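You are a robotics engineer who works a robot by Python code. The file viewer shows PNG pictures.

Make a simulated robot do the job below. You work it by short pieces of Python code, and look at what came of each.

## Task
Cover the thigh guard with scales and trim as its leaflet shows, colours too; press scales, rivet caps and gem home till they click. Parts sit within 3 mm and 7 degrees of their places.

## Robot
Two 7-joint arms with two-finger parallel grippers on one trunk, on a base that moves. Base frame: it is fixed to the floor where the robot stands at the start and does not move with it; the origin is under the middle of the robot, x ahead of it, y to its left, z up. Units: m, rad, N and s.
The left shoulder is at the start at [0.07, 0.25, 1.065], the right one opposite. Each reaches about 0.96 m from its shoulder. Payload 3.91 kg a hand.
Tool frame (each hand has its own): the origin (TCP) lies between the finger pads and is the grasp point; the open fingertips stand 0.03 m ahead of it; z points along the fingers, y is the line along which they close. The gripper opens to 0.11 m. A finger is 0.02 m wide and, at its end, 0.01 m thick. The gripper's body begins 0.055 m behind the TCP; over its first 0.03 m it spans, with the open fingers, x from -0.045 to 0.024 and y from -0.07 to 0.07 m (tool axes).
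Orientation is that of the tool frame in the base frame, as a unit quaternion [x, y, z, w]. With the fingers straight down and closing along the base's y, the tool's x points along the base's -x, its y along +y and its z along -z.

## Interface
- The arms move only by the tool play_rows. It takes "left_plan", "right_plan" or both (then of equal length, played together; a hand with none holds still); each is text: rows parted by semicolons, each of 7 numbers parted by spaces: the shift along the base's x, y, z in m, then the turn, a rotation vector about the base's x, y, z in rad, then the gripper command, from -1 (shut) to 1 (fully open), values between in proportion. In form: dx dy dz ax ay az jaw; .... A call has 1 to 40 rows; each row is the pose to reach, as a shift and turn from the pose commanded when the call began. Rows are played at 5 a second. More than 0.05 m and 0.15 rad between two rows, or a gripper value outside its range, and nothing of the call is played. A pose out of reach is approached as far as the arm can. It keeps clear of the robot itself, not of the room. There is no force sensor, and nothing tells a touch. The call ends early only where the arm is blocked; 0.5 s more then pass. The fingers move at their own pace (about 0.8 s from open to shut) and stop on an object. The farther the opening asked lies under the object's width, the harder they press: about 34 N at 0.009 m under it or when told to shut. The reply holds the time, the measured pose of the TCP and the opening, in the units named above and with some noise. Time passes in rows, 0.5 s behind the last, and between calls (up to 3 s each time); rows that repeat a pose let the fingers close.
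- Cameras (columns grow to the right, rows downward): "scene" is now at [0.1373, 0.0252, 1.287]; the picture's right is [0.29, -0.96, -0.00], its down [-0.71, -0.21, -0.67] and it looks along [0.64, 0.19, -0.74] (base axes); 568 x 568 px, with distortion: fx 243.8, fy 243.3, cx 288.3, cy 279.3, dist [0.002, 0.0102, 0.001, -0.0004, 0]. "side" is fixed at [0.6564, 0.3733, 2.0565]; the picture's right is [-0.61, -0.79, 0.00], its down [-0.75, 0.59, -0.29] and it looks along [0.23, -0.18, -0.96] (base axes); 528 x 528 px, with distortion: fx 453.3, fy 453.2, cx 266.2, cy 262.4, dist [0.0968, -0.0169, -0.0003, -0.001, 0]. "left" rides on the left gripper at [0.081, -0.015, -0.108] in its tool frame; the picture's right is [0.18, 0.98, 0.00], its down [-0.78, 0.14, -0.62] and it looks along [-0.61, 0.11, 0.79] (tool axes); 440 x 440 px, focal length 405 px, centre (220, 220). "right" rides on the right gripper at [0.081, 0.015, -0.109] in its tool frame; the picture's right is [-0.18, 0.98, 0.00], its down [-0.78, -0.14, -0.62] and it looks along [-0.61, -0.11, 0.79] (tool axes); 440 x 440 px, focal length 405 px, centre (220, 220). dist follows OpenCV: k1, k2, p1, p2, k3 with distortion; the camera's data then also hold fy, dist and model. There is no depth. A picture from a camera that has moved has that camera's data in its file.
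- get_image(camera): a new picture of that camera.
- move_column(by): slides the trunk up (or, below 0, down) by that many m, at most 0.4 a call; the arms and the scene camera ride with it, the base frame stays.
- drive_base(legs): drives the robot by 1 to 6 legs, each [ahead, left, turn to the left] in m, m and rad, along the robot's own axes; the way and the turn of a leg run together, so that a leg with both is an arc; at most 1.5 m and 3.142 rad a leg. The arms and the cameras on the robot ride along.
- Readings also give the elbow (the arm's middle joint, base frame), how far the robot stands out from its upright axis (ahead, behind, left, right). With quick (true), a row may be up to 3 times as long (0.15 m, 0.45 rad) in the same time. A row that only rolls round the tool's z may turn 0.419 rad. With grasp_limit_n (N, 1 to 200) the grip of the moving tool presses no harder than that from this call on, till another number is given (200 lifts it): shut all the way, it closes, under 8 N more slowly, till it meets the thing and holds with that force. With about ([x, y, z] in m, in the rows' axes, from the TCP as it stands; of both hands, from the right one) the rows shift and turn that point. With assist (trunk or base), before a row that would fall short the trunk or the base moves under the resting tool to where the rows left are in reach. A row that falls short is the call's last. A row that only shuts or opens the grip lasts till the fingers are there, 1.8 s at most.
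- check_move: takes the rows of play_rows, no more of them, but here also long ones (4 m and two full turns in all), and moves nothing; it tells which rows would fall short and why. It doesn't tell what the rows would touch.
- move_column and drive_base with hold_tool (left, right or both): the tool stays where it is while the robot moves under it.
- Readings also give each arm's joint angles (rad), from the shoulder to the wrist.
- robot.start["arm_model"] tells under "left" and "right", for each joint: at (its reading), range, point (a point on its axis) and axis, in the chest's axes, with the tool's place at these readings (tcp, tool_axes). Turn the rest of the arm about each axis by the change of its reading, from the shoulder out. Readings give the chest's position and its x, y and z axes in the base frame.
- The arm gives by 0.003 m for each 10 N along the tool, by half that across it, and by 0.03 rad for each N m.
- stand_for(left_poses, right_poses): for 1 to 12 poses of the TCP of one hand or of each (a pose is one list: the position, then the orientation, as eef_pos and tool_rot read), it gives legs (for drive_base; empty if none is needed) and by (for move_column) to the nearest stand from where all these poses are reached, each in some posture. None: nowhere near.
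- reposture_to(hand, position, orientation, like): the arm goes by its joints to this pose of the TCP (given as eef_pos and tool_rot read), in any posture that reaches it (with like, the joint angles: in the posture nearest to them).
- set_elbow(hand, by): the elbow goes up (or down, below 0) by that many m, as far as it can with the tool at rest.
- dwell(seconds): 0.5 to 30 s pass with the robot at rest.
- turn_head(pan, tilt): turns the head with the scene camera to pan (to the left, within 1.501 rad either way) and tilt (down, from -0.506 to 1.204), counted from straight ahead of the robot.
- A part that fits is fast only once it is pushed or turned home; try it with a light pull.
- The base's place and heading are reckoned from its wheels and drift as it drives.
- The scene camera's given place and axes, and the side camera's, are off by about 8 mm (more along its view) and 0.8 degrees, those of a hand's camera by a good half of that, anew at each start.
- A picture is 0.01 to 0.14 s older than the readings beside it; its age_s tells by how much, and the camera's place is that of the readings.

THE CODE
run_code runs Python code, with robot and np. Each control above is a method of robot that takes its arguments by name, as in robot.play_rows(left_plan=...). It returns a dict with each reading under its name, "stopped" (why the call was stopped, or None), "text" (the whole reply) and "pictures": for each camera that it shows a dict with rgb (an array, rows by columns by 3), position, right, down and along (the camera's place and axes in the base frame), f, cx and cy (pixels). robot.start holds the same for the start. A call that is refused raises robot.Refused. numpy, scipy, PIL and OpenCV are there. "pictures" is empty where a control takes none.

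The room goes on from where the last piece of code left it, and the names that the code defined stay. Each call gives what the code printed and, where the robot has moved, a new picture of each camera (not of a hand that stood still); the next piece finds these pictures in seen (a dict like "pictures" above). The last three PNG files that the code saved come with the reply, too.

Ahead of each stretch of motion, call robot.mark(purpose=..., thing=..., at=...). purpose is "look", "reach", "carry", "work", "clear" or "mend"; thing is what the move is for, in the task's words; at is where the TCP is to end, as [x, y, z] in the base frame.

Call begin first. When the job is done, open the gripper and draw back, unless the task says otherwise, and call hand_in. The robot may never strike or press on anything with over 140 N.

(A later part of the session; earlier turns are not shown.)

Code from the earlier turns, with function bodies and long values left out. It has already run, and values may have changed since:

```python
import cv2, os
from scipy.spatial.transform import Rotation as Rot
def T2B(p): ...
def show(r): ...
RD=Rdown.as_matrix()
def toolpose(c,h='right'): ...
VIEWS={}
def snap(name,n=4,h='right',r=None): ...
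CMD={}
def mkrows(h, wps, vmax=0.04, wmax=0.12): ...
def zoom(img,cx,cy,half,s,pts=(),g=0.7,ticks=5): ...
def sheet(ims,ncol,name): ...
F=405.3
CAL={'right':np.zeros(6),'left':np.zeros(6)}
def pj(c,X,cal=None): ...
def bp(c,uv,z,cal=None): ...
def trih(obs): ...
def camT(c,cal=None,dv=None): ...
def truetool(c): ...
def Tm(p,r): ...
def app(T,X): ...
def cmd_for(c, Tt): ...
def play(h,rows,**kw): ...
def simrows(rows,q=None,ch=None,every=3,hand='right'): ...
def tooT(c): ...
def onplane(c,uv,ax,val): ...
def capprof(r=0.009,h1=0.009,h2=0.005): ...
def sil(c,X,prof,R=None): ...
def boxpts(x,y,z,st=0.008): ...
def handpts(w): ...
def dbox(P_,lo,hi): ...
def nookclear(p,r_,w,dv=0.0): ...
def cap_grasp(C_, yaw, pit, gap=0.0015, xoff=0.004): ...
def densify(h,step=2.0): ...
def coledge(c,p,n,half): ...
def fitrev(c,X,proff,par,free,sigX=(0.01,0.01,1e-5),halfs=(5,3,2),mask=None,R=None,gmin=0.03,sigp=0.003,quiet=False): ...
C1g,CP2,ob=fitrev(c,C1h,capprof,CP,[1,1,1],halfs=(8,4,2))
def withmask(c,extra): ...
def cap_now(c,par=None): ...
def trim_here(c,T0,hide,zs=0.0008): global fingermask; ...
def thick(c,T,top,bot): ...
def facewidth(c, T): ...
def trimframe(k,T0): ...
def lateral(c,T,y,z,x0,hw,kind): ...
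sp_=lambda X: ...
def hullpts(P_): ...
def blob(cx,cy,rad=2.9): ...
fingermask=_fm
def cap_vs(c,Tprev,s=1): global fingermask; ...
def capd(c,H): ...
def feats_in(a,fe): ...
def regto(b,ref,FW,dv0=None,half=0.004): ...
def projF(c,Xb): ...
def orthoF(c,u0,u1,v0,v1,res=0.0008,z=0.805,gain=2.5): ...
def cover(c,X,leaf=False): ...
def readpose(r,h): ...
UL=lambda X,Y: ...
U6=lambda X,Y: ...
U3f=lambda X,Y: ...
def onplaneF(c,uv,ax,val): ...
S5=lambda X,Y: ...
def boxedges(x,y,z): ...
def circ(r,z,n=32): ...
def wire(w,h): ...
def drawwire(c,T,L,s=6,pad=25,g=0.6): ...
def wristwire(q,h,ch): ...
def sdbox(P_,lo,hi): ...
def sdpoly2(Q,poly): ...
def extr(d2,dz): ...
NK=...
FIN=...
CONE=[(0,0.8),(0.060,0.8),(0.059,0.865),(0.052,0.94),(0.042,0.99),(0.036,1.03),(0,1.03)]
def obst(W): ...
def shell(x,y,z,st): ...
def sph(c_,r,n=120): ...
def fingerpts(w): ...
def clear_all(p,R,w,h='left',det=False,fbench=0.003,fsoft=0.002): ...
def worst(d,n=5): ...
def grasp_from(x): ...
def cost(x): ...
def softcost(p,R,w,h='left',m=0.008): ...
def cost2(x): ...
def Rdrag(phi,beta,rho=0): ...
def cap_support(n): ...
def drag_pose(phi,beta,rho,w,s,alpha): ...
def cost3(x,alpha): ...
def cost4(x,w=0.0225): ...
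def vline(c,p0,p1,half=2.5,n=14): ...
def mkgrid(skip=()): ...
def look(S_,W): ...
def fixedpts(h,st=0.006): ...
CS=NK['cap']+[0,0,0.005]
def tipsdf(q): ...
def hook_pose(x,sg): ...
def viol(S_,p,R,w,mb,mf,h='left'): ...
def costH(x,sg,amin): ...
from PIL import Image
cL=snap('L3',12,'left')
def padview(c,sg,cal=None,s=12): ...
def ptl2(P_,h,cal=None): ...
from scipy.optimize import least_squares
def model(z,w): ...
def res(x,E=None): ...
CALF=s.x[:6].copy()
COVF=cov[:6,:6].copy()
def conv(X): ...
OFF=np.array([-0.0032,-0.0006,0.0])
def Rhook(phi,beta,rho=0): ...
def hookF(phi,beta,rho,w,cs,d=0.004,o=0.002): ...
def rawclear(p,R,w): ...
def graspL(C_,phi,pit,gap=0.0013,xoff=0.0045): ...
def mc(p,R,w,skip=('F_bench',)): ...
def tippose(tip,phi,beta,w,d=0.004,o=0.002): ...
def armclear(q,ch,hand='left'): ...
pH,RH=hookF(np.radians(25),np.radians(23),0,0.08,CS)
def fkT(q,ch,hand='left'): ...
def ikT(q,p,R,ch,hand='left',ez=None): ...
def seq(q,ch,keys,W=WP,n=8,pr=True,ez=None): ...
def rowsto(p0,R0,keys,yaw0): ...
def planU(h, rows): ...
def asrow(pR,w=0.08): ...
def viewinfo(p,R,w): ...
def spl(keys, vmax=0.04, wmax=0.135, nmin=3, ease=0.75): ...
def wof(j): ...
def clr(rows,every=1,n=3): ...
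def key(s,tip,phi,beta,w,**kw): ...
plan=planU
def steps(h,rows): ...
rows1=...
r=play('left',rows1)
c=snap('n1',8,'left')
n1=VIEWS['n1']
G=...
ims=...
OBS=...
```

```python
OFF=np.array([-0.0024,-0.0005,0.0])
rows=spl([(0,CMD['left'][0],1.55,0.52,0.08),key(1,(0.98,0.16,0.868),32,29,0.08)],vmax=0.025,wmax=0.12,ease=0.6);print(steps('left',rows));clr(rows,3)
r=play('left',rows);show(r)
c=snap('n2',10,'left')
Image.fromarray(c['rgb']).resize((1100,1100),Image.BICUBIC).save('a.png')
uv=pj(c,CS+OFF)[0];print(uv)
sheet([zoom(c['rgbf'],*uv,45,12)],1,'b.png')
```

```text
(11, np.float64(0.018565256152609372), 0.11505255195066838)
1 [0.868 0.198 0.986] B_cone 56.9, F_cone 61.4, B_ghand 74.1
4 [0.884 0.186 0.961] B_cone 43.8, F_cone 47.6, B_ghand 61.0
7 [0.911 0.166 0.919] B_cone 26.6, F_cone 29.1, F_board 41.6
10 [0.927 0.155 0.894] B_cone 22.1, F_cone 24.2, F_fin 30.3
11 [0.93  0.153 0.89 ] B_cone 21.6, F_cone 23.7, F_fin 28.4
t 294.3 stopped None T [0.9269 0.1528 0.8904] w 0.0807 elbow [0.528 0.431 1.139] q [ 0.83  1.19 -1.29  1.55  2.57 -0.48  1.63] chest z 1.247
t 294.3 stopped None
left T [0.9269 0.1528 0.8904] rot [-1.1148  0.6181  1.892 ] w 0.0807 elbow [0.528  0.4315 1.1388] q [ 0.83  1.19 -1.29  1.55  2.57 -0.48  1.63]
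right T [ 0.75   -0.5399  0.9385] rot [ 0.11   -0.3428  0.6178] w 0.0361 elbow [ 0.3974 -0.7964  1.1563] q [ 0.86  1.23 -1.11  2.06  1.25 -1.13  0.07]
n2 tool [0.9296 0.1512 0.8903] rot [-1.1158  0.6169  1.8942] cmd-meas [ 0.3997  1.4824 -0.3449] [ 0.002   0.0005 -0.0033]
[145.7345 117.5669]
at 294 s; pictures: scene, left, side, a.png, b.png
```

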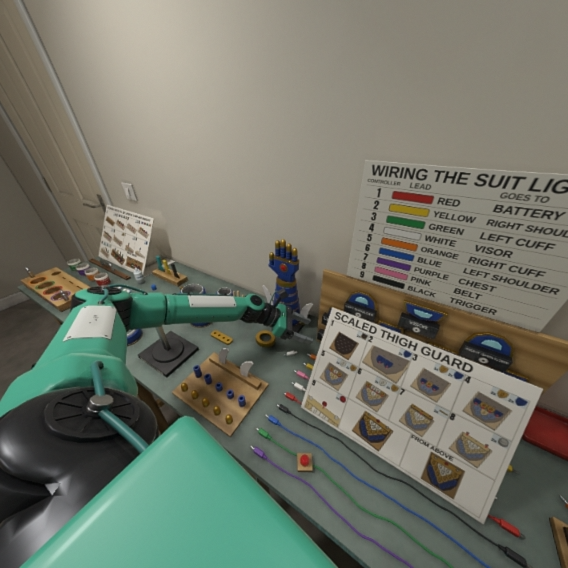

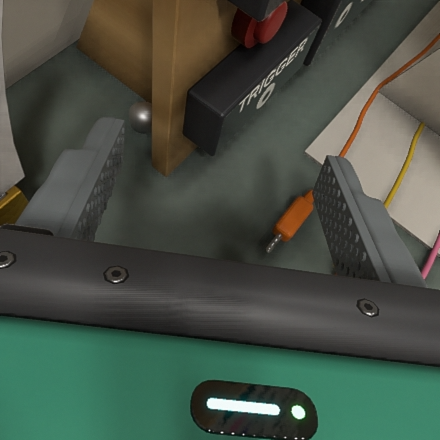

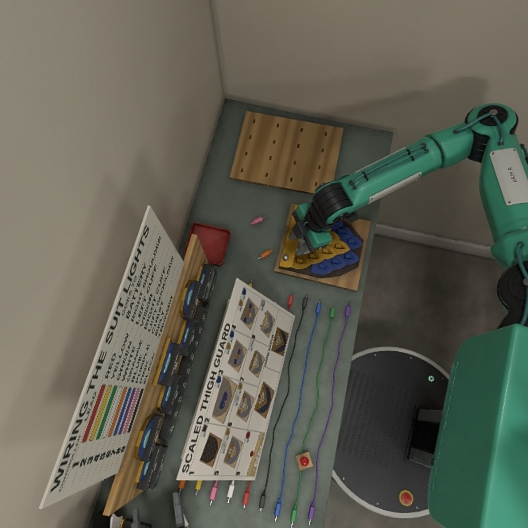

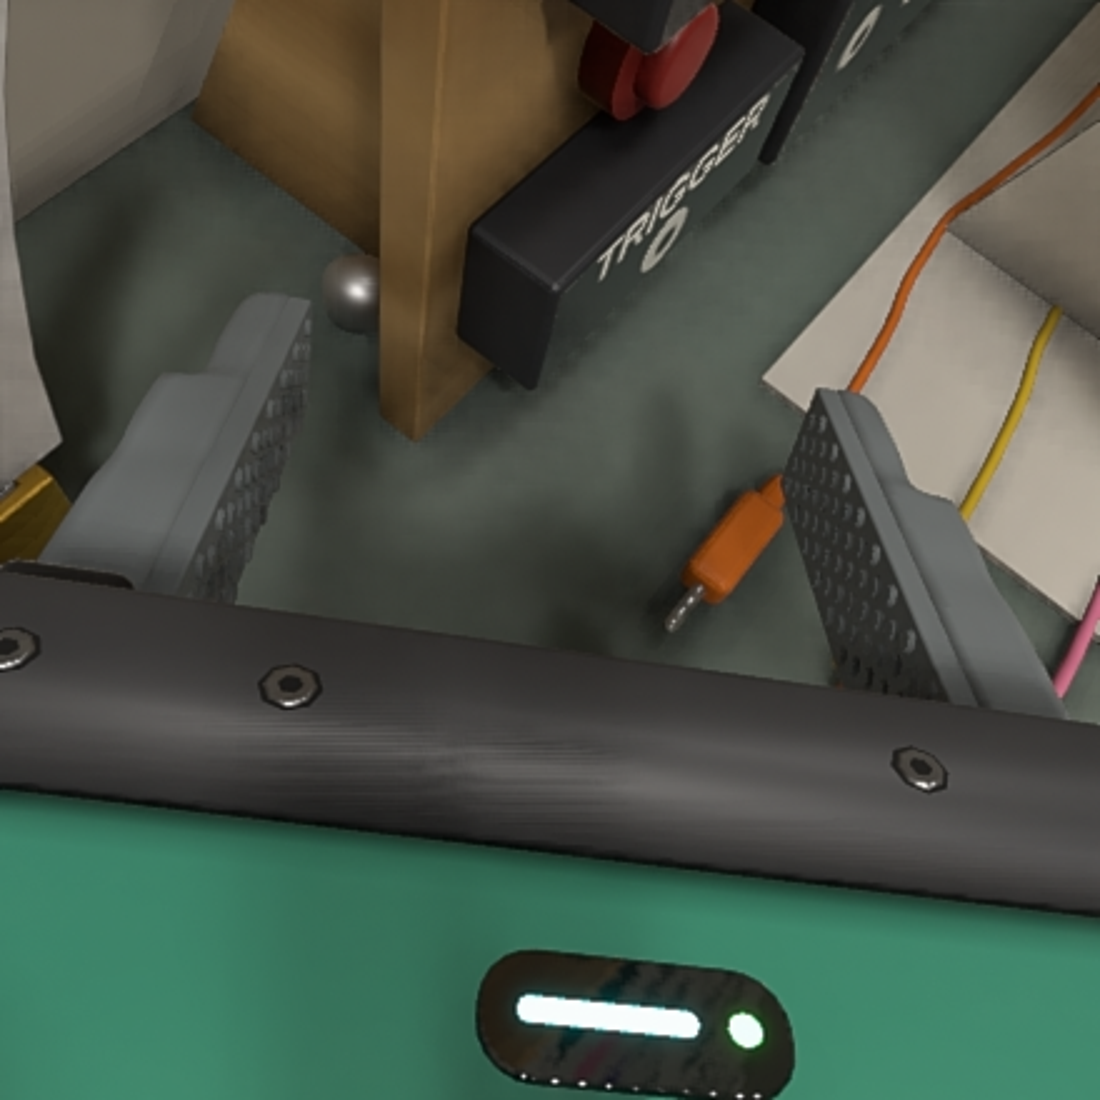

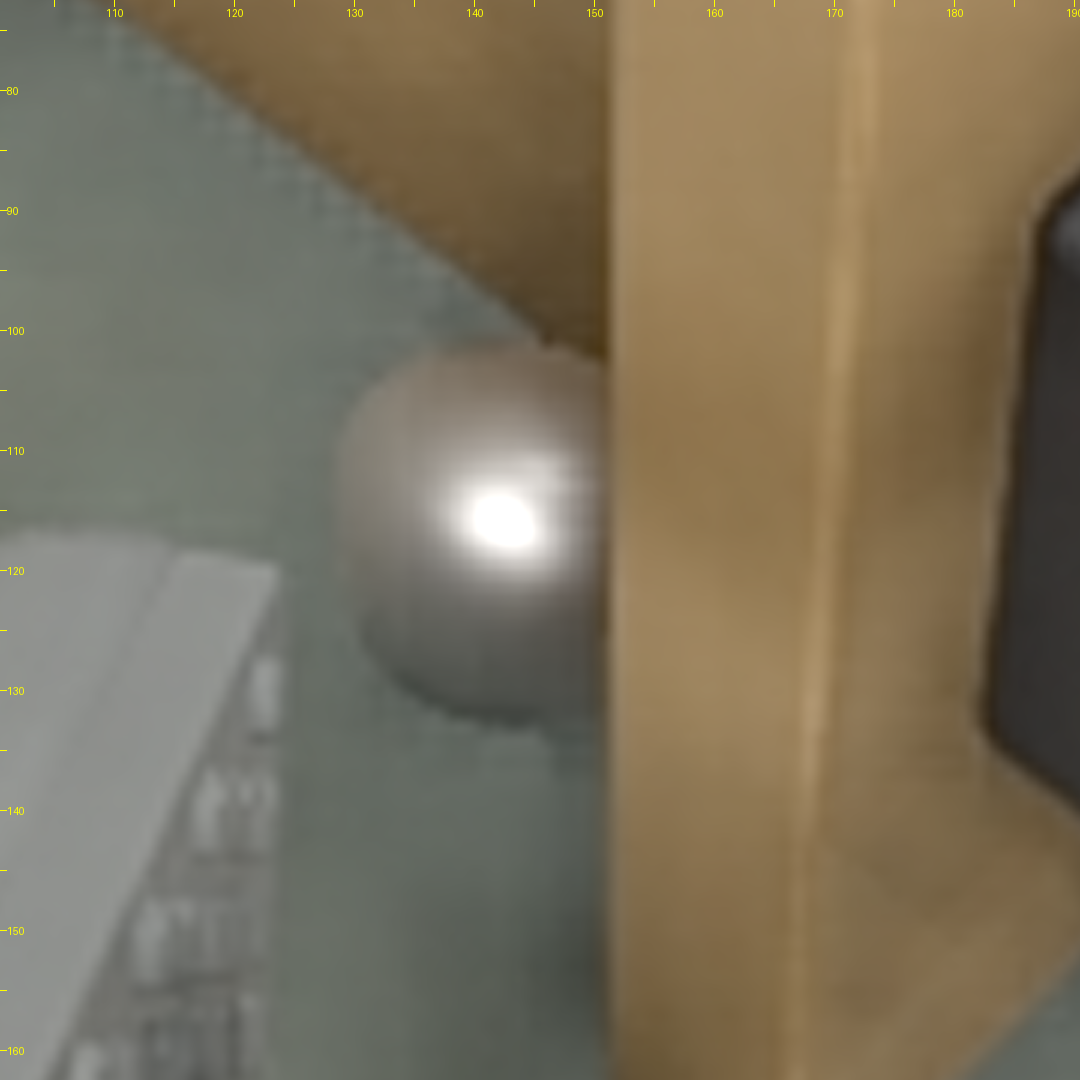

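```python
n2=VIEWS['n2'];print(CP2)
def boardmask(c):
    m=fingermask(c).astype(np.uint8)
    P_=np.array([[u,v,z] for u in(NK['bu0'],NK['bu1']) for v in(NK['bv'],0.0) for z in(0.8,0.9)])+OFF
    cv2.fillConvexPoly(m,cv2.convexHull(np.round(pj(c,P_)).astype(np.int32)),1);return cv2.dilate(m,np.ones((3,3),np.uint8))>0
ZB=0.7993
Xc,_,ob=fitrev(n2,[1.017,0.098,ZB],capprof,CP2,[0,0,0],mask=boardmask(n2),halfs=(4,2,2),gmin=0.02)
Xc2,_,ob2=fitrev(cL,[1.016,0.097,ZB],capprof,CP2,[0,0,0],mask=boardmask(cL),halfs=(3,2,2),gmin=0.02)
def lineedge(c,A,B,n=12,half=3,gmin=0.03):
    a,b=pj(c,np.array([A,B]));nn=np.array([-(b-a)[1],(b-a)[0]]);nn/=np.linalg.norm(nn);out=[]
    for t in np.linspace(0,1,n):
        p=a+t*(b-a);e=coledge(c,p,nn,half)
        if e is not None and e[1]>gmin:out.append(p+e[0]*nn)
    return np.array(out)
g=lineedge(n2,(1.025,0.0835,ZB),(1.08,0.0835,ZB));print(np.round(bp(n2,g,ZB)[:,:2],4).T)
g=lineedge(cL,(1.03,0.0835,ZB),(1.08,0.0835,ZB));print(np.round(bp(cL,g,ZB)[:,:2],4).T)
sheet([zoom(n2['rgbf'],143,117,24,10,pts=ob),zoom(n2['rgbf'],160,168,24,10),zoom(n2['rgbf'],24,178,24,10),zoom(n2['rgbf'],305,152,24,10),zoom(n2['rgbf'],215,135,30,8),zoom(n2['rgbf'],268,250,24,10),zoom(cL['rgbf'],326,124,16,15,pts=ob2),zoom(cL['rgbf'],378,92,24,10),zoom(cL['rgbf'],241,124,24,10)],3,'a.png')
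```

```text
[0.0092 0.006  0.0085]
rev [1.0181 0.0969 0.7993] par [9.19 6.04 8.54] n 27 mad 0.20
rev [1.0157 0.0963 0.7993] par [9.19 6.04 8.54] n 14 mad 0.15
[[1.0251 1.0299 1.0348 1.0397 1.0446 1.0496 1.0546 1.0596 1.0647 1.0698 1.0749 1.08  ]
 [0.0832 0.0836 0.0836 0.0836 0.0836 0.0836 0.0835 0.0836 0.0835 0.0836 0.0835 0.0834]]
[[1.0302 1.0347 1.0392 1.0436 1.0481 1.0526 1.0571 1.0617 1.0663 1.0709 1.0757 1.0804]
 [0.083  0.0828 0.0828 0.083  0.0828 0.0829 0.0831 0.0829 0.083  0.0829 0.0827 0.0827]]
at 294 s; pictures: a.png
```

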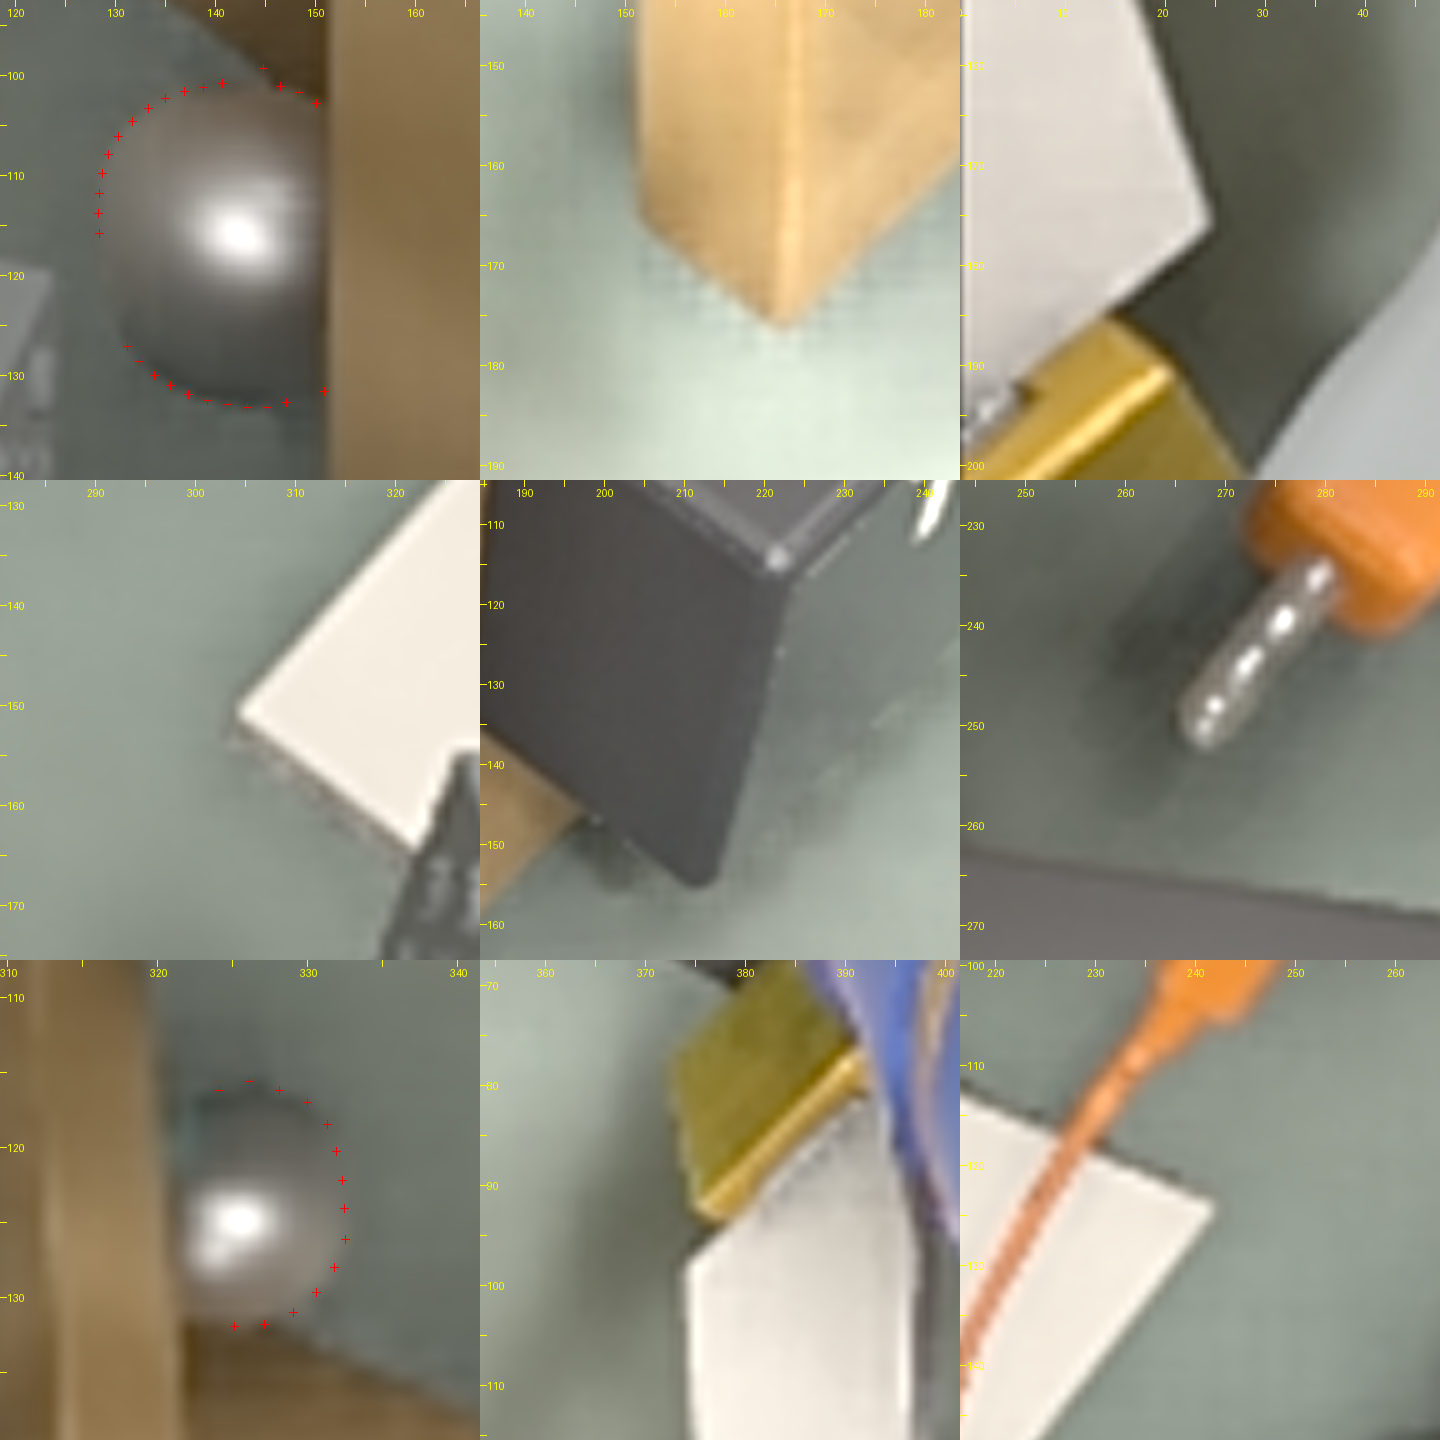

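```python
OBS['org'].append(('n2',(268.2,249.8)));OBS['bc'].append(('n2',(165.8,177.0)))
OBS['bc2']=[('L3',(318.5,102.8)),('n2',(151.0,165.3))]
OBS['fin']=[('L3',(373.8,98.0)),('n2',(24.8,175.8))]
OBS['sock']=[('L3',(375.3,92.5)),('n2',(20.7,190.7))]
OBS['leaf']=[('L3',(242.3,124.2)),('n2',(304.0,150.6))]
OBS['boxb']=[('L3',(291.5,119.0)),('n1',(86.0,28.0)),('n2',(212.5,156.5))]
OBS['boxt']=[('L3',(293.0,141.5)),('n2',(221.7,114.0))]
OBS['gend']=[('L3',(362.3,146.5)),('n2',(77.0,47.0))]
def bundle(OBS,names,zk={}):
    ks=list(OBS);X0=np.array([trih([(VIEWS[n],uv) for n,uv in OBS[k]])[0] for k in ks]);Lc=np.linalg.cholesky(np.linalg.inv(COVF+np.diag([1e-3,1e-3,1e-3,2e-4,2e-4,2e-4])**2)).T
    def res(x):
        cal=x[:6];dv=x[6:6+6*len(names)].reshape(-1,6);X=x[6+6*len(names):].reshape(-1,3);r=[]
        for k,Xk in zip(ks,X):
            for n,uv in OBS[k]:
                o,R=camT(VIEWS[n],cal,dv[names.index(n)]);Xc_=(Xk-o)@R;r+=list((F*Xc_[:2]/Xc_[2]+219.5-uv)/0.5)
            if k in zk:r.append((Xk[2]-zk[k][0])/zk[k][1])
        return np.r_[r,Lc@(cal-CALF),(dv/[4e-4,4e-4,4e-4,1.2e-3,1.2e-3,1.2e-3]).ravel()]
    s=least_squares(res,np.r_[CAL['left'],np.zeros(6*len(names)),X0.ravel()],x_scale=1e-3,loss='soft_l1')
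    return s.x[:6],s.x[6:6+6*len(names)].reshape(-1,6),dict(zip(ks,s.x[6+6*len(names):].reshape(-1,3))),s
cal,dv,XX,s=bundle(OBS,['L3','n1','n2'])
print(np.round(cal,4),np.round(CALF,4));print(np.round(dv*1000,2));[print(k,np.round(v,4)) for k,v in XX.items()];print(np.round(s.fun[:60],1))
print(FIN,CONE)
```

```text
[ 0.0082 -0.0047 -0.0046 -0.0006  0.0059 -0.0067] [ 0.0083 -0.0078 -0.0044 -0.0002  0.0057 -0.0064]
[[ 0.1   0.04  0.07  0.   -0.31  0.48]
 [ 0.15 -0.1  -0.02 -0.3  -0.46  0.04]
 [-0.29  0.06 -0.04  0.14  0.37 -0.37]]
org [0.9053 0.1171 0.8042]
yel [0.8651 0.1107 0.8046]
pnk [0.8249 0.1236 0.8037]
wht [0.7847 0.1105 0.8038]
lp [0.8585 0.1846 0.8042]
lb [0.8953 0.1513 0.8027]
bc [0.9806 0.1181 0.7995]
bc2 [0.9927 0.1176 0.7983]
fin [1.0149 0.1796 0.841 ]
sock [1.0104 0.186  0.8412]
leaf [0.9263 0.0428 0.8007]
boxb [0.959  0.1072 0.8338]
boxt [0.96   0.1072 0.8692]
gend [1.0958 0.0778 0.791 ]
[ 0.1  0.3 -0.2 -0.6 -0.   0.7  0.4 -0.1  0.2 -0.1 -0.3  0.1 -0.2  0.1 -0.5  0.2 -0.3  0.1 -0.2  0.  -0.1  0.1  0.8 -0.   0.5 -0.2  0.3 -0.3  0.2  0.1  0.1
 -0.3  0.7 -0.   0.3  0.   0.4  0.2  0.1  0.1 -0.4 -0.2 -0.1 -0.1 -0.1  0.1 -0.1  0.1 -0.2 -0.1 -0.2  0.1  0.1  0.  -0.2  0.1 -0.1  0.  -0.2 -0.2]
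[(0.19, 0.8), (0.187, 0.833), (0.181, 0.869), (0.173, 0.896), (0.164, 0.918), (0.168, 0.931), (0.198, 0.908), (0.215, 0.865), (0.22, 0.8)] [(0, 0.8), (0.06, 0.8), (0.059, 0.865), (0.052, 0.94), (0.042, 0.99), (0.036, 1.03), (0, 1.03)]
at 294 s; pictures: none, as the robot has not moved
```

```python
CAL['left']=cal.copy()
for n,d_ in zip(['L3','n1','n2'],dv):VIEWS[n]['dv']=d_
ZB=0.7993;OFF=np.array([-0.0016,-0.0003,-0.0007])
Xc,_,ob=fitrev(n2,Xc,capprof,CP2,[0,0,0],mask=boardmask(n2),halfs=(2,2),gmin=0.02)
Xc2,_,ob2=fitrev(cL,Xc2,capprof,CP2,[0,0,0],mask=boardmask(cL),halfs=(2,2),gmin=0.02)
g=lineedge(n2,(1.03,0.0835,ZB),(1.08,0.0835,ZB));GV=np.median(bp(n2,g,ZB)[:,1]);print('gusset',GV)
CAP=Xc.copy();CSn=CAP+[0,0,0.005]-OFF;NK['gv']=GV-OFF[1]
for beta in(20,22,24):
  for d_,o_ in((0.004,0.002),(0.005,0.0025),(0.004,0.003)):
    p,R=hookF(np.radians(25),np.radians(beta),0,0.08,CSn,d_,o_);cor=p+OFF+R@[0.0095,-0.04,0.0295]
    print(beta,d_,o_,'corner gap %.1f'%((cor[1]-GV)*1000),worst(rawclear(p,R,0.08),6))
R_=Rhook(np.radians(25),np.radians(22));TIP=CSn+0.009*R_[:,0];print(TIP)
keys=[(0,CMD['left'][0],np.radians(122),np.radians(61),0.08),key(0.5,(1.005,0.132,0.843),28,25,0.08),key(1,TIP+[-0.001,0.0035,0.008],25,22,0.08)]
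rows=spl(keys,vmax=0.012,ease=0.7);print(steps('left',rows));clr(rows,1,4);simrows(rows,hand='left',every=4)
print(robot.check_move(left_plan=plan('left',rows))['text'])
```

```text
rev [1.0173 0.097  0.7993] par [9.19 6.04 8.54] n 25 mad 0.19
rev [1.0172 0.0969 0.7993] par [9.19 6.04 8.54] n 15 mad 0.20
gusset 0.08363654254841693
20 0.004 0.002 corner gap 1.4 F_gusset 1.1, B_bench 8.7, B_cone 9.0, F_leaf 9.0, F_board 9.5, B_gbase 11.2
20 0.005 0.0025 corner gap 0.5 F_gusset 0.2, F_leaf 7.9, B_bench 8.5, F_board 8.5, B_cone 10.1, B_gbase 12.0
20 0.004 0.003 corner gap 0.5 F_gusset 0.2, B_bench 8.3, F_leaf 8.8, B_cone 9.4, F_board 9.5, B_gbase 11.2
22 0.004 0.002 corner gap 0.6 F_gusset 0.2, F_leaf 8.9, F_board 9.5, B_cone 9.7, B_bench 11.7, F_boxes 12.1
22 0.005 0.0025 corner gap -0.3 F_gusset -0.6, F_leaf 7.9, F_board 8.5, B_cone 10.8, B_bench 11.5, F_bench 12.2
22 0.004 0.003 corner gap -0.3 F_gusset -0.6, F_leaf 8.8, F_board 9.5, B_cone 10.2, B_bench 11.3, F_boxes 11.7
24 0.004 0.002 corner gap -0.2 F_gusset -0.6, F_leaf 8.9, F_board 9.5, B_cone 10.6, F_boxes 11.7, F_bench 12.2
24 0.005 0.0025 corner gap -1.1 F_gusset -1.4, F_leaf 7.8, F_board 8.5, B_cone 11.7, F_bench 12.0, F_boxes 12.4
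24 0.004 0.003 corner gap -1.1 F_gusset -1.4, F_leaf 8.8, F_board 9.5, B_cone 11.1, F_boxes 11.3, F_bench 11.8
[1.0203 0.0943 0.8133]
(12, np.float64(0.011476249083510892), 0.024721375616871953)
1 [0.932 0.152 0.888] B_cone 21.0, F_cone 23.5, F_fin 27.5, F_board 28.4
2 [0.934 0.15  0.886] B_cone 19.0, F_cone 21.8, F_fin 25.1, F_board 26.4
3 [0.938 0.147 0.882] B_cone 16.3, F_cone 19.3, F_fin 22.1, F_board 22.9
4 [0.943 0.143 0.877] B_cone 12.9, F_cone 15.9, F_board 17.8, F_fin 20.0
5 [0.949 0.137 0.87 ] B_cone 9.1, F_board 12.7, F_cone 13.4, F_fin 18.1
6 [0.955 0.13  0.863] B_cone 5.8, F_board 12.0, F_cone 13.3, F_fin 16.9
7 [0.959 0.122 0.856] B_cone 3.3, F_board 12.2, F_cone 15.6, F_fin 16.3
8 [0.963 0.114 0.85 ] B_cone 2.4, F_board 12.0, F_fin 16.2, B_fin 16.7
9 [0.966 0.108 0.846] B_cone 3.4, F_board 11.5, B_fin 13.7, F_gusset 13.7
10 [0.967 0.104 0.843] B_cone 5.1, F_gusset 8.8, F_board 10.9, B_fin 13.0
11 [0.968 0.101 0.841] F_gusset 5.8, B_cone 6.5, F_board 10.4, F_leaf 12.3
12 [0.969 0.099 0.84 ] F_gusset 3.7, B_cone 7.5, F_board 10.1, F_leaf 11.3
1 [0.932 0.152 0.888] e 0.0000 [ 0.83  1.17 -1.28  1.51  2.57 -0.5   1.62] elbow [0.534 0.427 1.133]
5 [0.949 0.137 0.87 ] e 0.0000 [ 0.79  1.07 -1.23  1.4   2.63 -0.58  1.51] elbow [0.551 0.407 1.106]
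9 [0.966 0.108 0.846] e 0.0000 [ 0.76  0.95 -1.18  1.26  2.66 -0.67  1.4 ] elbow [0.572 0.378 1.074]
12 [0.969 0.099 0.84 ] e 0.0000 [ 0.75  0.92 -1.17  1.24  2.67 -0.68  1.38] elbow [0.576 0.37  1.066]
every row is in reach
at 294 s; pictures: scene, side
```

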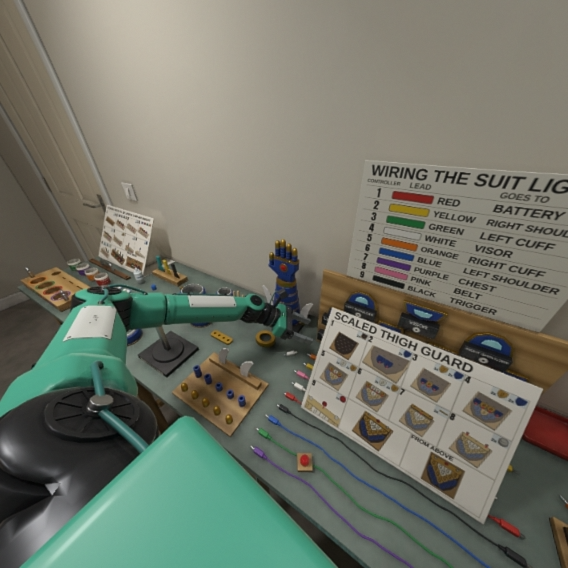

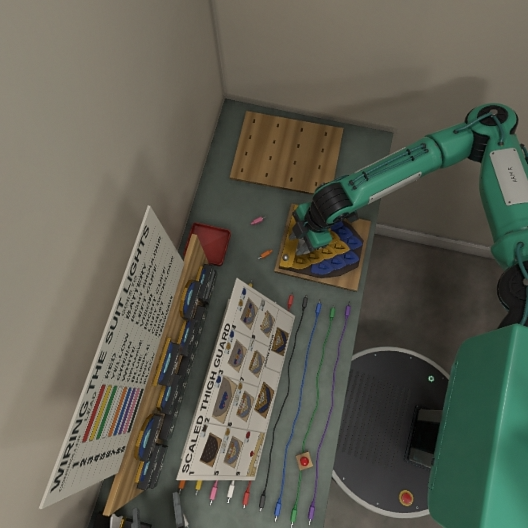

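```python
PHI,BETA=27,22
R_=Rhook(np.radians(PHI),np.radians(BETA));TIP=CSn+0.009*R_[:,0]
keys=[(0,CMD['left'][0],np.radians(122),np.radians(61),0.08),key(0.45,(1.003,0.134,0.843),33,28,0.08),key(0.75,(1.013,0.113,0.828),30,25,0.08),key(1,TIP+[-0.001,0.0035,0.008],PHI,BETA,0.08)]
rows=spl(keys,vmax=0.012,ease=0.7);print(steps('left',rows));clr(rows,1,4)
mn=min(min(v for k,v in rawclear(p-OFF,R.as_matrix()@RD,0.08).items() if k!='F_gusset') for p,R,j in rows);print(mn)
if mn>0.006:
    r=play('left',rows);show(r);c=snap('n3',10,'left')
    uv=pj(c,CAP+[0,0,0.005])[0];sheet([zoom(c['rgbf'],*uv,60,9)],1,'a.png')
```

```text
(13, np.float64(0.0117161986795312), 0.037191045491395215)
1 [0.932 0.151 0.888] B_cone 21.7, F_cone 24.0, F_fin 27.7, F_board 28.4
2 [0.934 0.149 0.886] B_cone 20.7, F_cone 23.4, F_fin 25.5, F_board 26.4
3 [0.938 0.146 0.883] B_cone 19.4, F_cone 22.3, F_fin 23.0, F_board 23.3
4 [0.942 0.141 0.878] B_cone 18.1, F_board 18.6, F_cone 21.0, F_fin 21.4
5 [0.948 0.135 0.872] F_board 13.6, B_cone 16.9, F_cone 20.1, F_fin 20.4
6 [0.953 0.127 0.865] F_board 11.9, B_cone 16.1, F_fin 20.1, F_cone 20.6
7 [0.958 0.119 0.857] F_board 11.2, B_cone 15.1, F_boxes 18.2, F_fin 20.8
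8 [0.961 0.112 0.851] F_board 10.0, B_cone 12.9, F_boxes 15.9, F_leaf 16.9
9 [0.964 0.106 0.846] F_board 9.4, B_cone 11.5, F_boxes 14.1, F_leaf 14.4
10 [0.966 0.102 0.843] F_board 9.2, F_gusset 10.5, B_cone 11.0, F_leaf 12.7
11 [0.967 0.1   0.842] F_gusset 7.2, F_board 9.2, B_cone 11.0, F_leaf 11.5
12 [0.968 0.098 0.841] F_gusset 5.1, F_board 9.1, F_leaf 10.9, B_cone 11.0
13 [0.969 0.097 0.84 ] F_gusset 3.8, F_board 9.2, F_leaf 10.6, B_cone 11.1
0.009149345691150699
t 297.4 stopped None T [0.966  0.0989 0.8403] w 0.0807 elbow [0.559 0.368 1.041] q [ 0.62  0.91 -0.97  1.29  2.48 -0.67  1.51] chest z 1.2471
t 297.4 stopped None
left T [0.966  0.0989 0.8403] rot [-1.1852  0.7312  1.7617] w 0.0807 elbow [0.5589 0.3684 1.0412] q [ 0.62  0.91 -0.97  1.29  2.48 -0.67  1.51]
right T [ 0.7499 -0.54    0.9383] rot [ 0.11   -0.3428  0.6178] w 0.0361 elbow [ 0.3969 -0.7988  1.1568] q [ 0.86  1.23 -1.11  2.06  1.25 -1.13  0.07]
n3 tool [0.9673 0.0975 0.841 ] rot [-1.1852  0.7291  1.7616] cmd-meas [ 1.2937 -0.3189 -0.9129] [-0.0027 -0.0012 -0.0004]
at 297 s; pictures: scene, left, side, a.png
```

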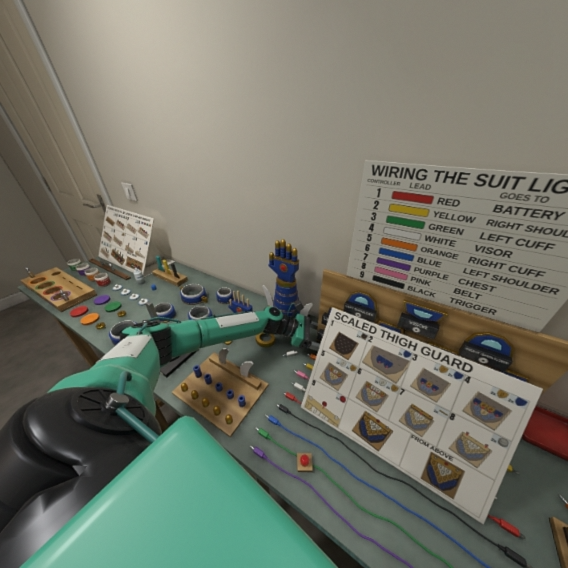

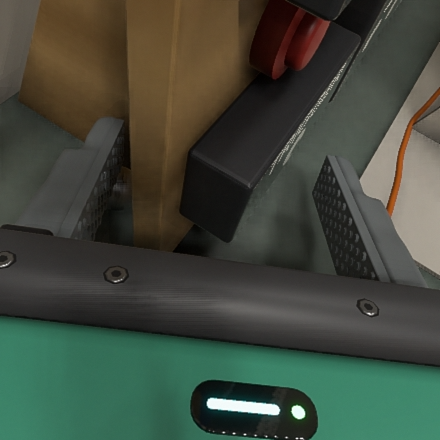

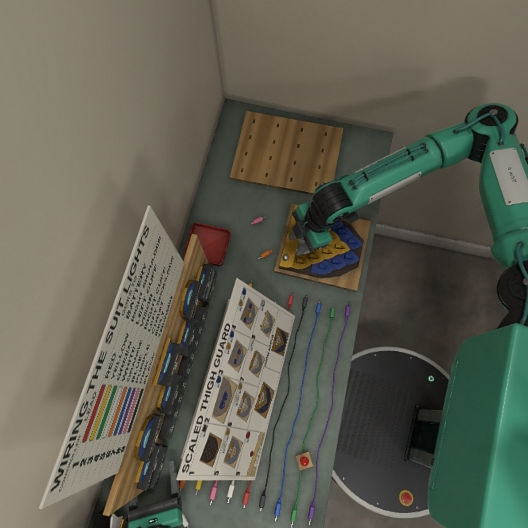

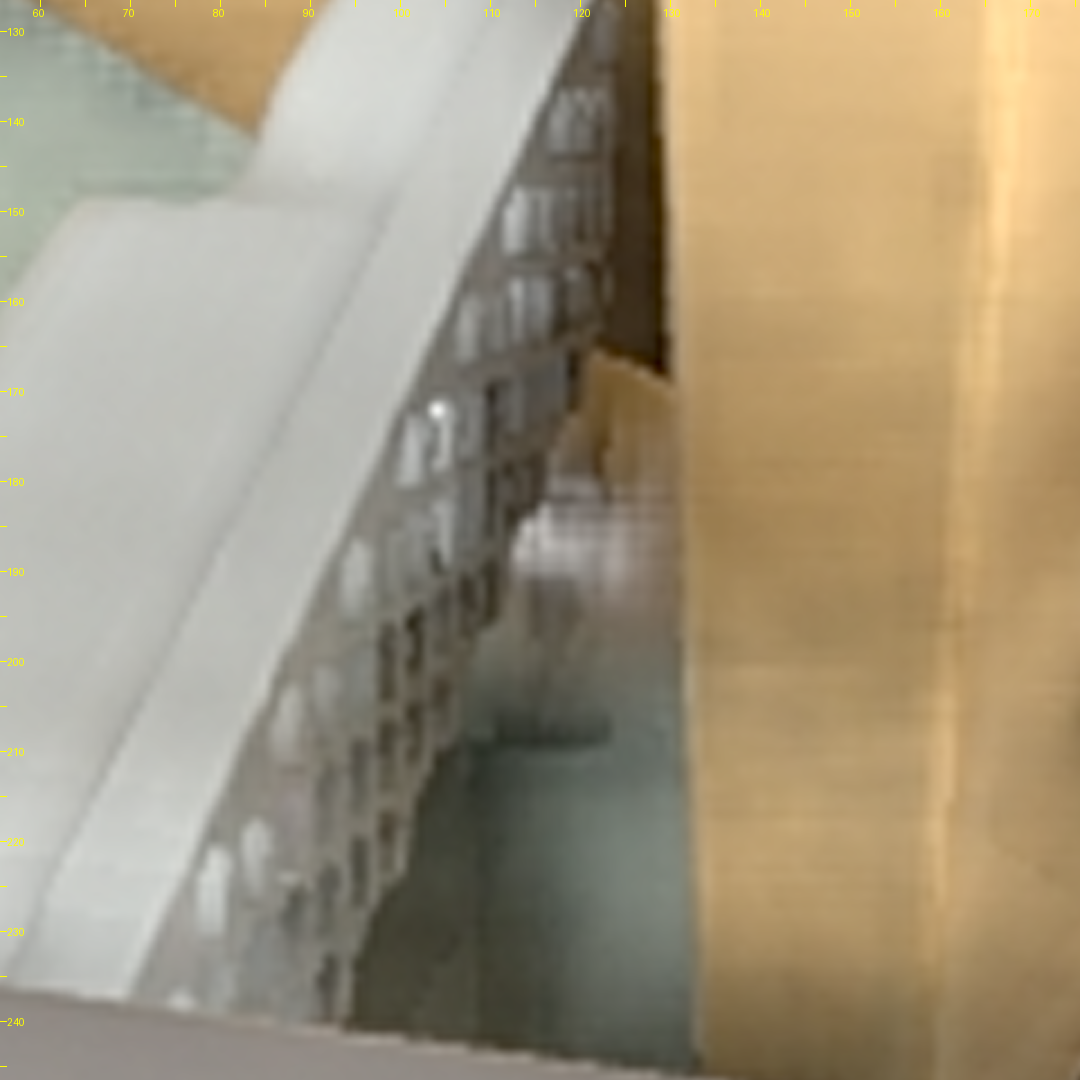

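```python
n3=VIEWS['n3']
# edges of the pocket as seen in n2 -> 3D lines (one coordinate known), then fit any view to them
def edge3(c,A,B,free):
    A=np.array(A,float);B=np.array(B,float);g=lineedge(c,A,B,14,3,0.04);e=np.eye(3)[free]
    def f(t):
        a,b=pj(c,np.array([A+t[0]*e,B+t[0]*e]));n=np.array([-(b-a)[1],(b-a)[0]]);return (g-a)@n/np.linalg.norm(n)
    s=least_squares(f,[0.0],x_scale=1e-3,loss='soft_l1',f_scale=0.3);print(np.round(A+s.x[0]*e,4),len(g),'%.2f'%np.median(np.abs(s.fun)));return A+s.x[0]*e,B+s.x[0]*e
LN=dict(bk=edge3(n2,(0.9927,0.118,0.803),(0.9927,0.118,0.875),0),
  gus=edge3(n2,(1.04,GV,ZB),(1.078,GV,ZB),1),
  leaf=edge3(n2,(0.9263,0.035,0.8007),(0.9263,-0.02,0.8007),0),
  bxb=edge3(n2,(0.962,0.1072,0.8338),(0.977,0.1072,0.8338),2),
  bxt=edge3(n2,(0.9805,0.10,0.8695),(0.9805,0.085,0.8695),2),
  bxv=edge3(n2,(0.959,0.106,0.837),(0.959,0.106,0.860),0),
  bxl=edge3(n2,(0.9805,0.1072,0.838),(0.9805,0.1072,0.865),1),
  bf=edge3(n2,(0.9806,0.116,ZB),(0.9806,0.098,ZB),0),
  wall=edge3(n2,(1.093,0.09,ZB),(1.093,0.14,ZB),0))
def fitview(c,keys=None,halfs=(5,2.5),verbose=True):
    m=fingermask(c);c['dv']=np.zeros(6);o0=camT(c)[0]
    for half in halfs:
        E=[]
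        for k,(A,B) in LN.items():
            if keys and k not in keys:continue
            g=lineedge(c,A,B,14,half,0.04)
            if len(g):g=g[[not m[int(round(y)),int(round(x))] for x,y in g]]
            if len(g)>3:E.append((k,A,B,g))
        def f(x,per=False):
            c['dv']=x;r=[]
            for k,A,B,g in E:
                a,b=pj(c,np.array([A,B]));n=np.array([-(b-a)[1],(b-a)[0]]);r.append((g-a)@n/np.linalg.norm(n))
            if per:return {e[0]:(len(q),round(float(np.median(q)),2)) for e,q in zip(E,r)}
            return np.r_[np.concatenate(r)/1.0,x/[1e-3,1e-3,0.6e-3,1.2e-3,1.2e-3,1.2e-3]]
        s=least_squares(f,c['dv'],x_scale=1e-3,loss='soft_l1');per=f(s.x,True);c['dv']=s.x
    if verbose:print('dv',np.round(s.x*1000,2),per)
    return E
E=fitview(n3)
def capin(c,C_=None):
    p,R=truetool(c);C_=CAP if C_ is None else C_;q=R.T@(C_+[0,0,0.005]-p);w=c['w'];cor=p+R@[0.0095,-w/2,0.0295]
    print('true tool',np.round(p,4),'gap over dome %.1f  d %.1f  overlap %.1f  corner-gusset %.1f'%((-q[0]-0.009-0.0098)*1000,(-q[1]-w/2)*1000,(0.0297-q[2])*1000,(cor[1]-GV)*1000));return q
capin(n3)
pts=np.concatenate([densify(sil(n3,CAP,capprof(*CP2)))[0]]+[e[3] for e in E])
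sheet([zoom(n3['rgbf'],120,187,30,12,pts=densify(sil(n3,CAP,capprof(*CP2)))[0]),zoom(n3['rgbf'],220,150,180,2,pts=pts,ticks=20)],2,'a.png')
```

```text
[0.9924 0.118  0.803 ] 14 0.23
[1.04   0.0836 0.7993] 14 0.05
[0.9253 0.035  0.8007] 14 0.65
[0.962  0.1072 0.8335] 14 0.15
[0.9805 0.1    0.8671] 14 0.03
[0.9591 0.106  0.837 ] 14 0.08
[0.9805 0.1064 0.838 ] 14 0.09
[0.9806 0.116  0.7993] 14 0.12
[1.0939 0.09   0.7993] 13 0.13
dv [ 0.58 -0.59 -1.28  0.32 -0.24  2.28] {'bk': (13, 0.08), 'gus': (8, 0.19), 'leaf': (8, 0.39), 'bxb': (14, 0.0), 'bxt': (14, -0.1), 'bxv': (14, 0.02), 'bxl': (14, -0.12), 'bf': (7, -0.11)}
true tool [0.9681 0.097  0.8397] gap over dome 5.6  d 3.5  overlap -4.3  corner-gusset 4.1
at 297 s; pictures: a.png
```

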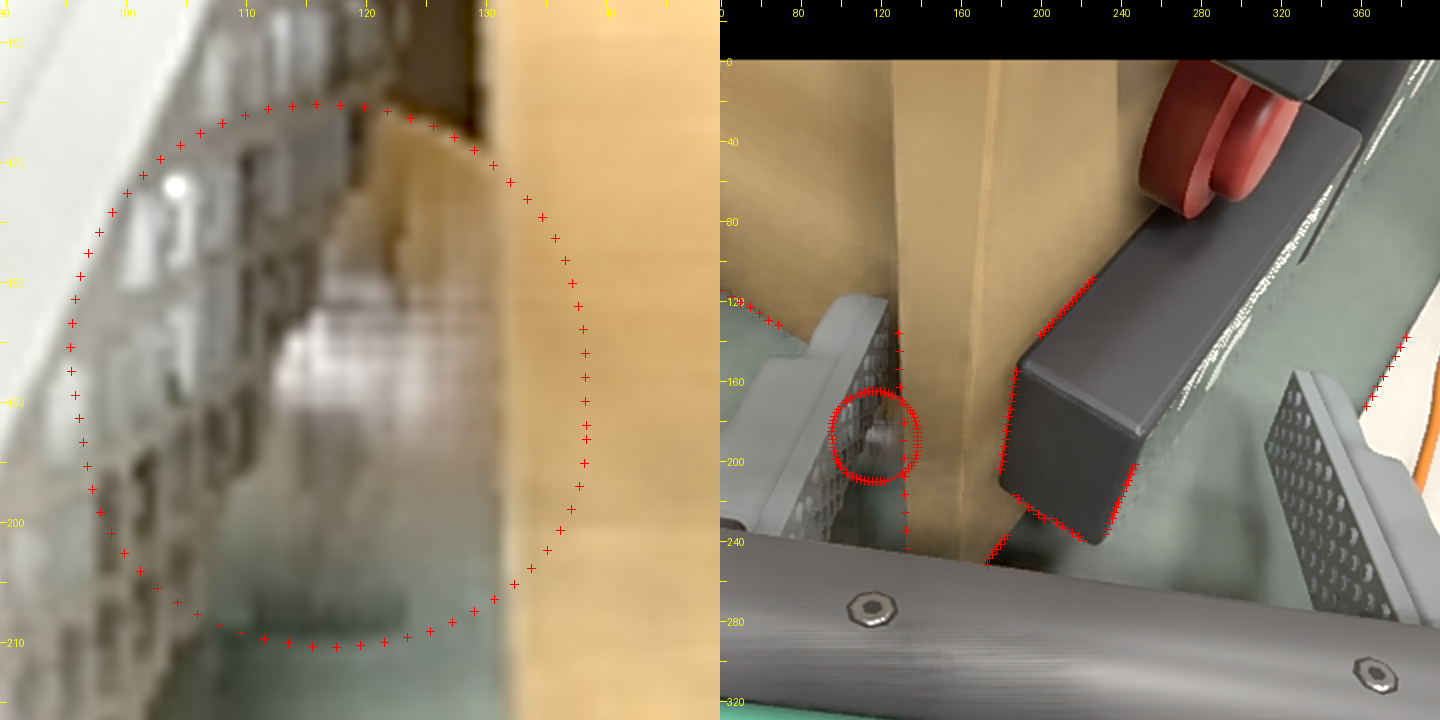

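```python
def tgt_hook(C_,phi,beta,w,d,o,gap):
    R=Rhook(np.radians(phi),np.radians(beta));q=np.array([-0.0098-0.009-gap,-(w/2+d),0.0297-o]);return Tm(np.array(C_)+[0,0,0.005]-R@q,R)
Tt=tgt_hook(CAP,PHI,BETA,n3['w'],0.0042,0.0022,0.0)
p1,r1=cmd_for(n3,Tt);print(p1,p1-CMD['left'][0],r1-CMD['left'][1])
j=CMD['left'][2]
rows=mkrows('left',[(p1+[0,0,0.004],r1,j,2),(p1+[0,0,-0.001],r1,j,3)])
r=play('left',rows);c=snap('n4',10,'left');E=fitview(c);capin(c)
def capview(c,C_=None,name='a.png',extra=()):
    C_=CAP if C_ is None else C_;uv=pj(c,C_+[0,0,0.005])[0]
    sheet([zoom(c['rgbf'],*uv,32,11,pts=densify(sil(c,C_,capprof(*CP2)))[0][::2]),zoom(c['rgbf'],*uv,32,11,g=0.55)]+list(extra),2,name)
capview(c)
```

```text
[0.9697 0.0934 0.8324] [ 0.0011 -0.0037 -0.0077] [-0.0015  0.0004 -0.0022]
t 298.6 stopped None T [0.969  0.0955 0.8336] w 0.0807 elbow [0.556 0.364 1.038] q [ 0.61  0.89 -0.96  1.26  2.48 -0.67  1.49] chest z 1.2472
n4 tool [0.9699 0.0957 0.8334] rot [-1.1949  0.7244  1.7608] cmd-meas [-0.2318 -2.2671 -2.0003] [ 0.0056  0.004  -0.0018]
dv [ 0.08 -1.26 -1.02  0.34 -0.06  1.28] {'bk': (11, 0.2), 'gus': (10, 0.13), 'leaf': (10, 0.28), 'bxb': (14, -0.06), 'bxt': (14, -0.15), 'bxv': (14, 0.12), 'bxl': (14, -0.16), 'bf': (7, -0.1)}
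true tool [0.9701 0.0945 0.8324] gap over dome 0.2  d 2.6  overlap 1.2  corner-gusset 1.9
at 299 s; pictures: scene, left, side, a.png
```

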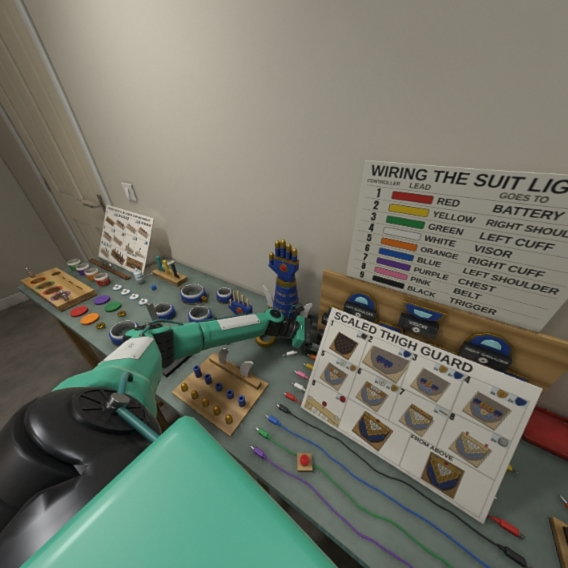

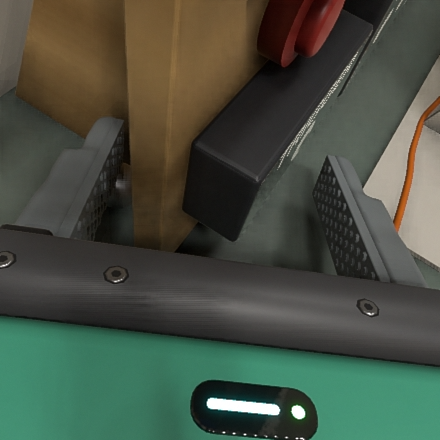

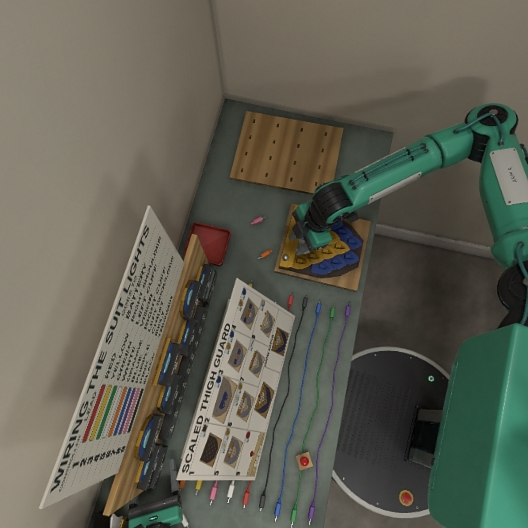

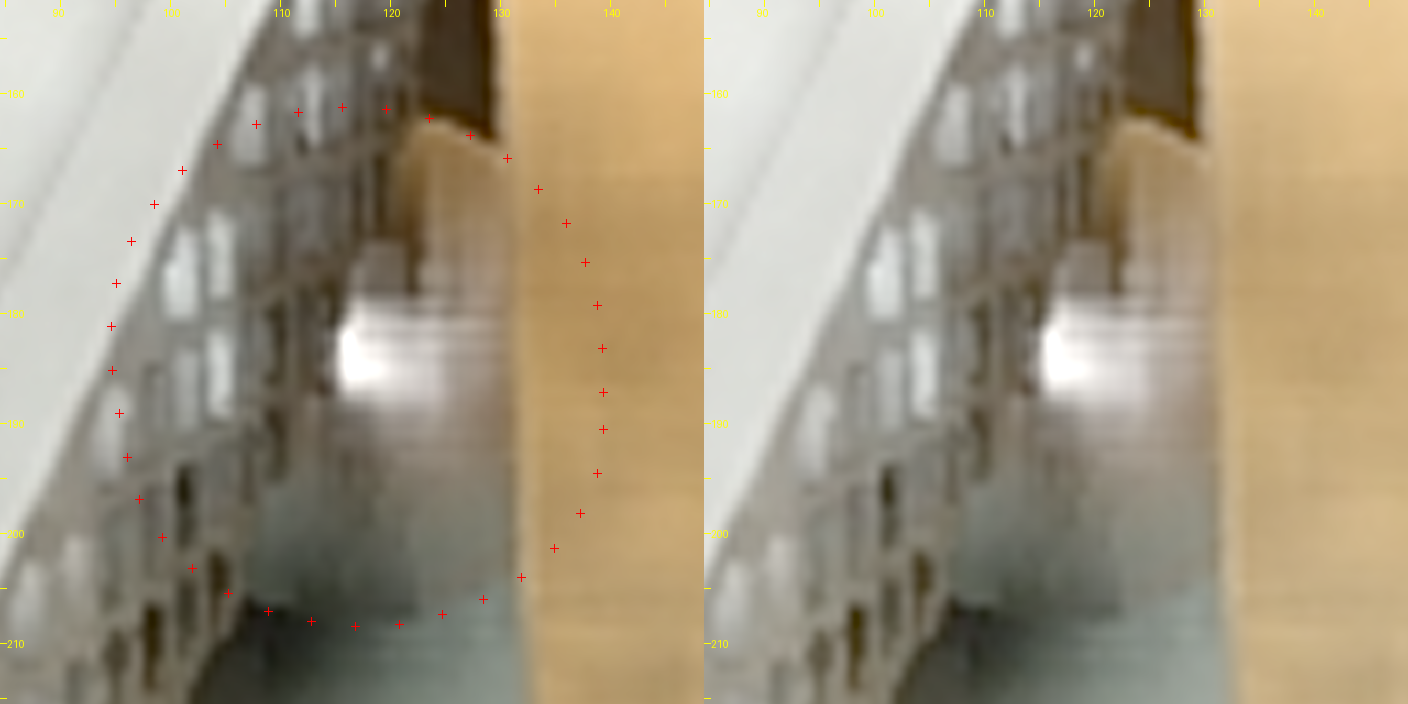

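```python
def roterr(c):
    p,r_=toolpose(c,c['hand']);return np.round((Rot.from_rotvec(r_)*Rot.from_rotvec(CMD[c['hand']][1]).inv()).as_rotvec()*1000,1)
print(roterr(VIEWS['n4']))
p0,r0,j=CMD['left'];dirv=np.array([-0.37,0.93,0])
robot.mark(purpose='work',thing='rivet cap',at=[float(x) for x in T2B(p0+dirv*0.015)])
rows=mkrows('left',[(p0+dirv*0.001+[0,0,-0.0006],r0,j,1),(p0+dirv*0.006+[0,0,-0.0007],r0,j,3)])
r=play('left',rows);c=snap('n5',10,'left');E=fitview(c);capin(c);print(roterr(c))
Cin=app(np.linalg.inv(tooT(VIEWS['n4'])),CAP)[0];Cg=app(tooT(c),Cin)[0];print(Cg);Cg[2]=ZB
capview(c,Cg)
```

```text
[-0.3 -3.2  5. ]
t 299.6 stopped None T [0.9647 0.0982 0.8322] w 0.0808 elbow [0.554 0.365 1.036] q [ 0.61  0.89 -0.95  1.26  2.48 -0.68  1.48] chest z 1.2471
n5 tool [0.9667 0.0969 0.8345] rot [-1.1954  0.7253  1.7511] cmd-meas [ 0.7469  2.1274 -3.8036] [0.006  0.003  0.0078]
dv [ 0.33 -0.49 -2.41  0.26 -0.03  0.89] {'bk': (9, 0.39), 'gus': (11, 0.06), 'leaf': (10, 0.23), 'bxb': (14, -0.13), 'bxt': (14, -0.18), 'bxv': (14, 0.15), 'bxl': (14, -0.07), 'bf': (10, -0.19)}
true tool [0.9671 0.0964 0.8321] gap over dome -0.8  d 4.4  overlap -1.3  corner-gusset 3.5
[-0.9 -8.3 -2.1]
[1.0147 0.0984 0.7995]
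at 300 s; pictures: scene, left, side, a.png
```

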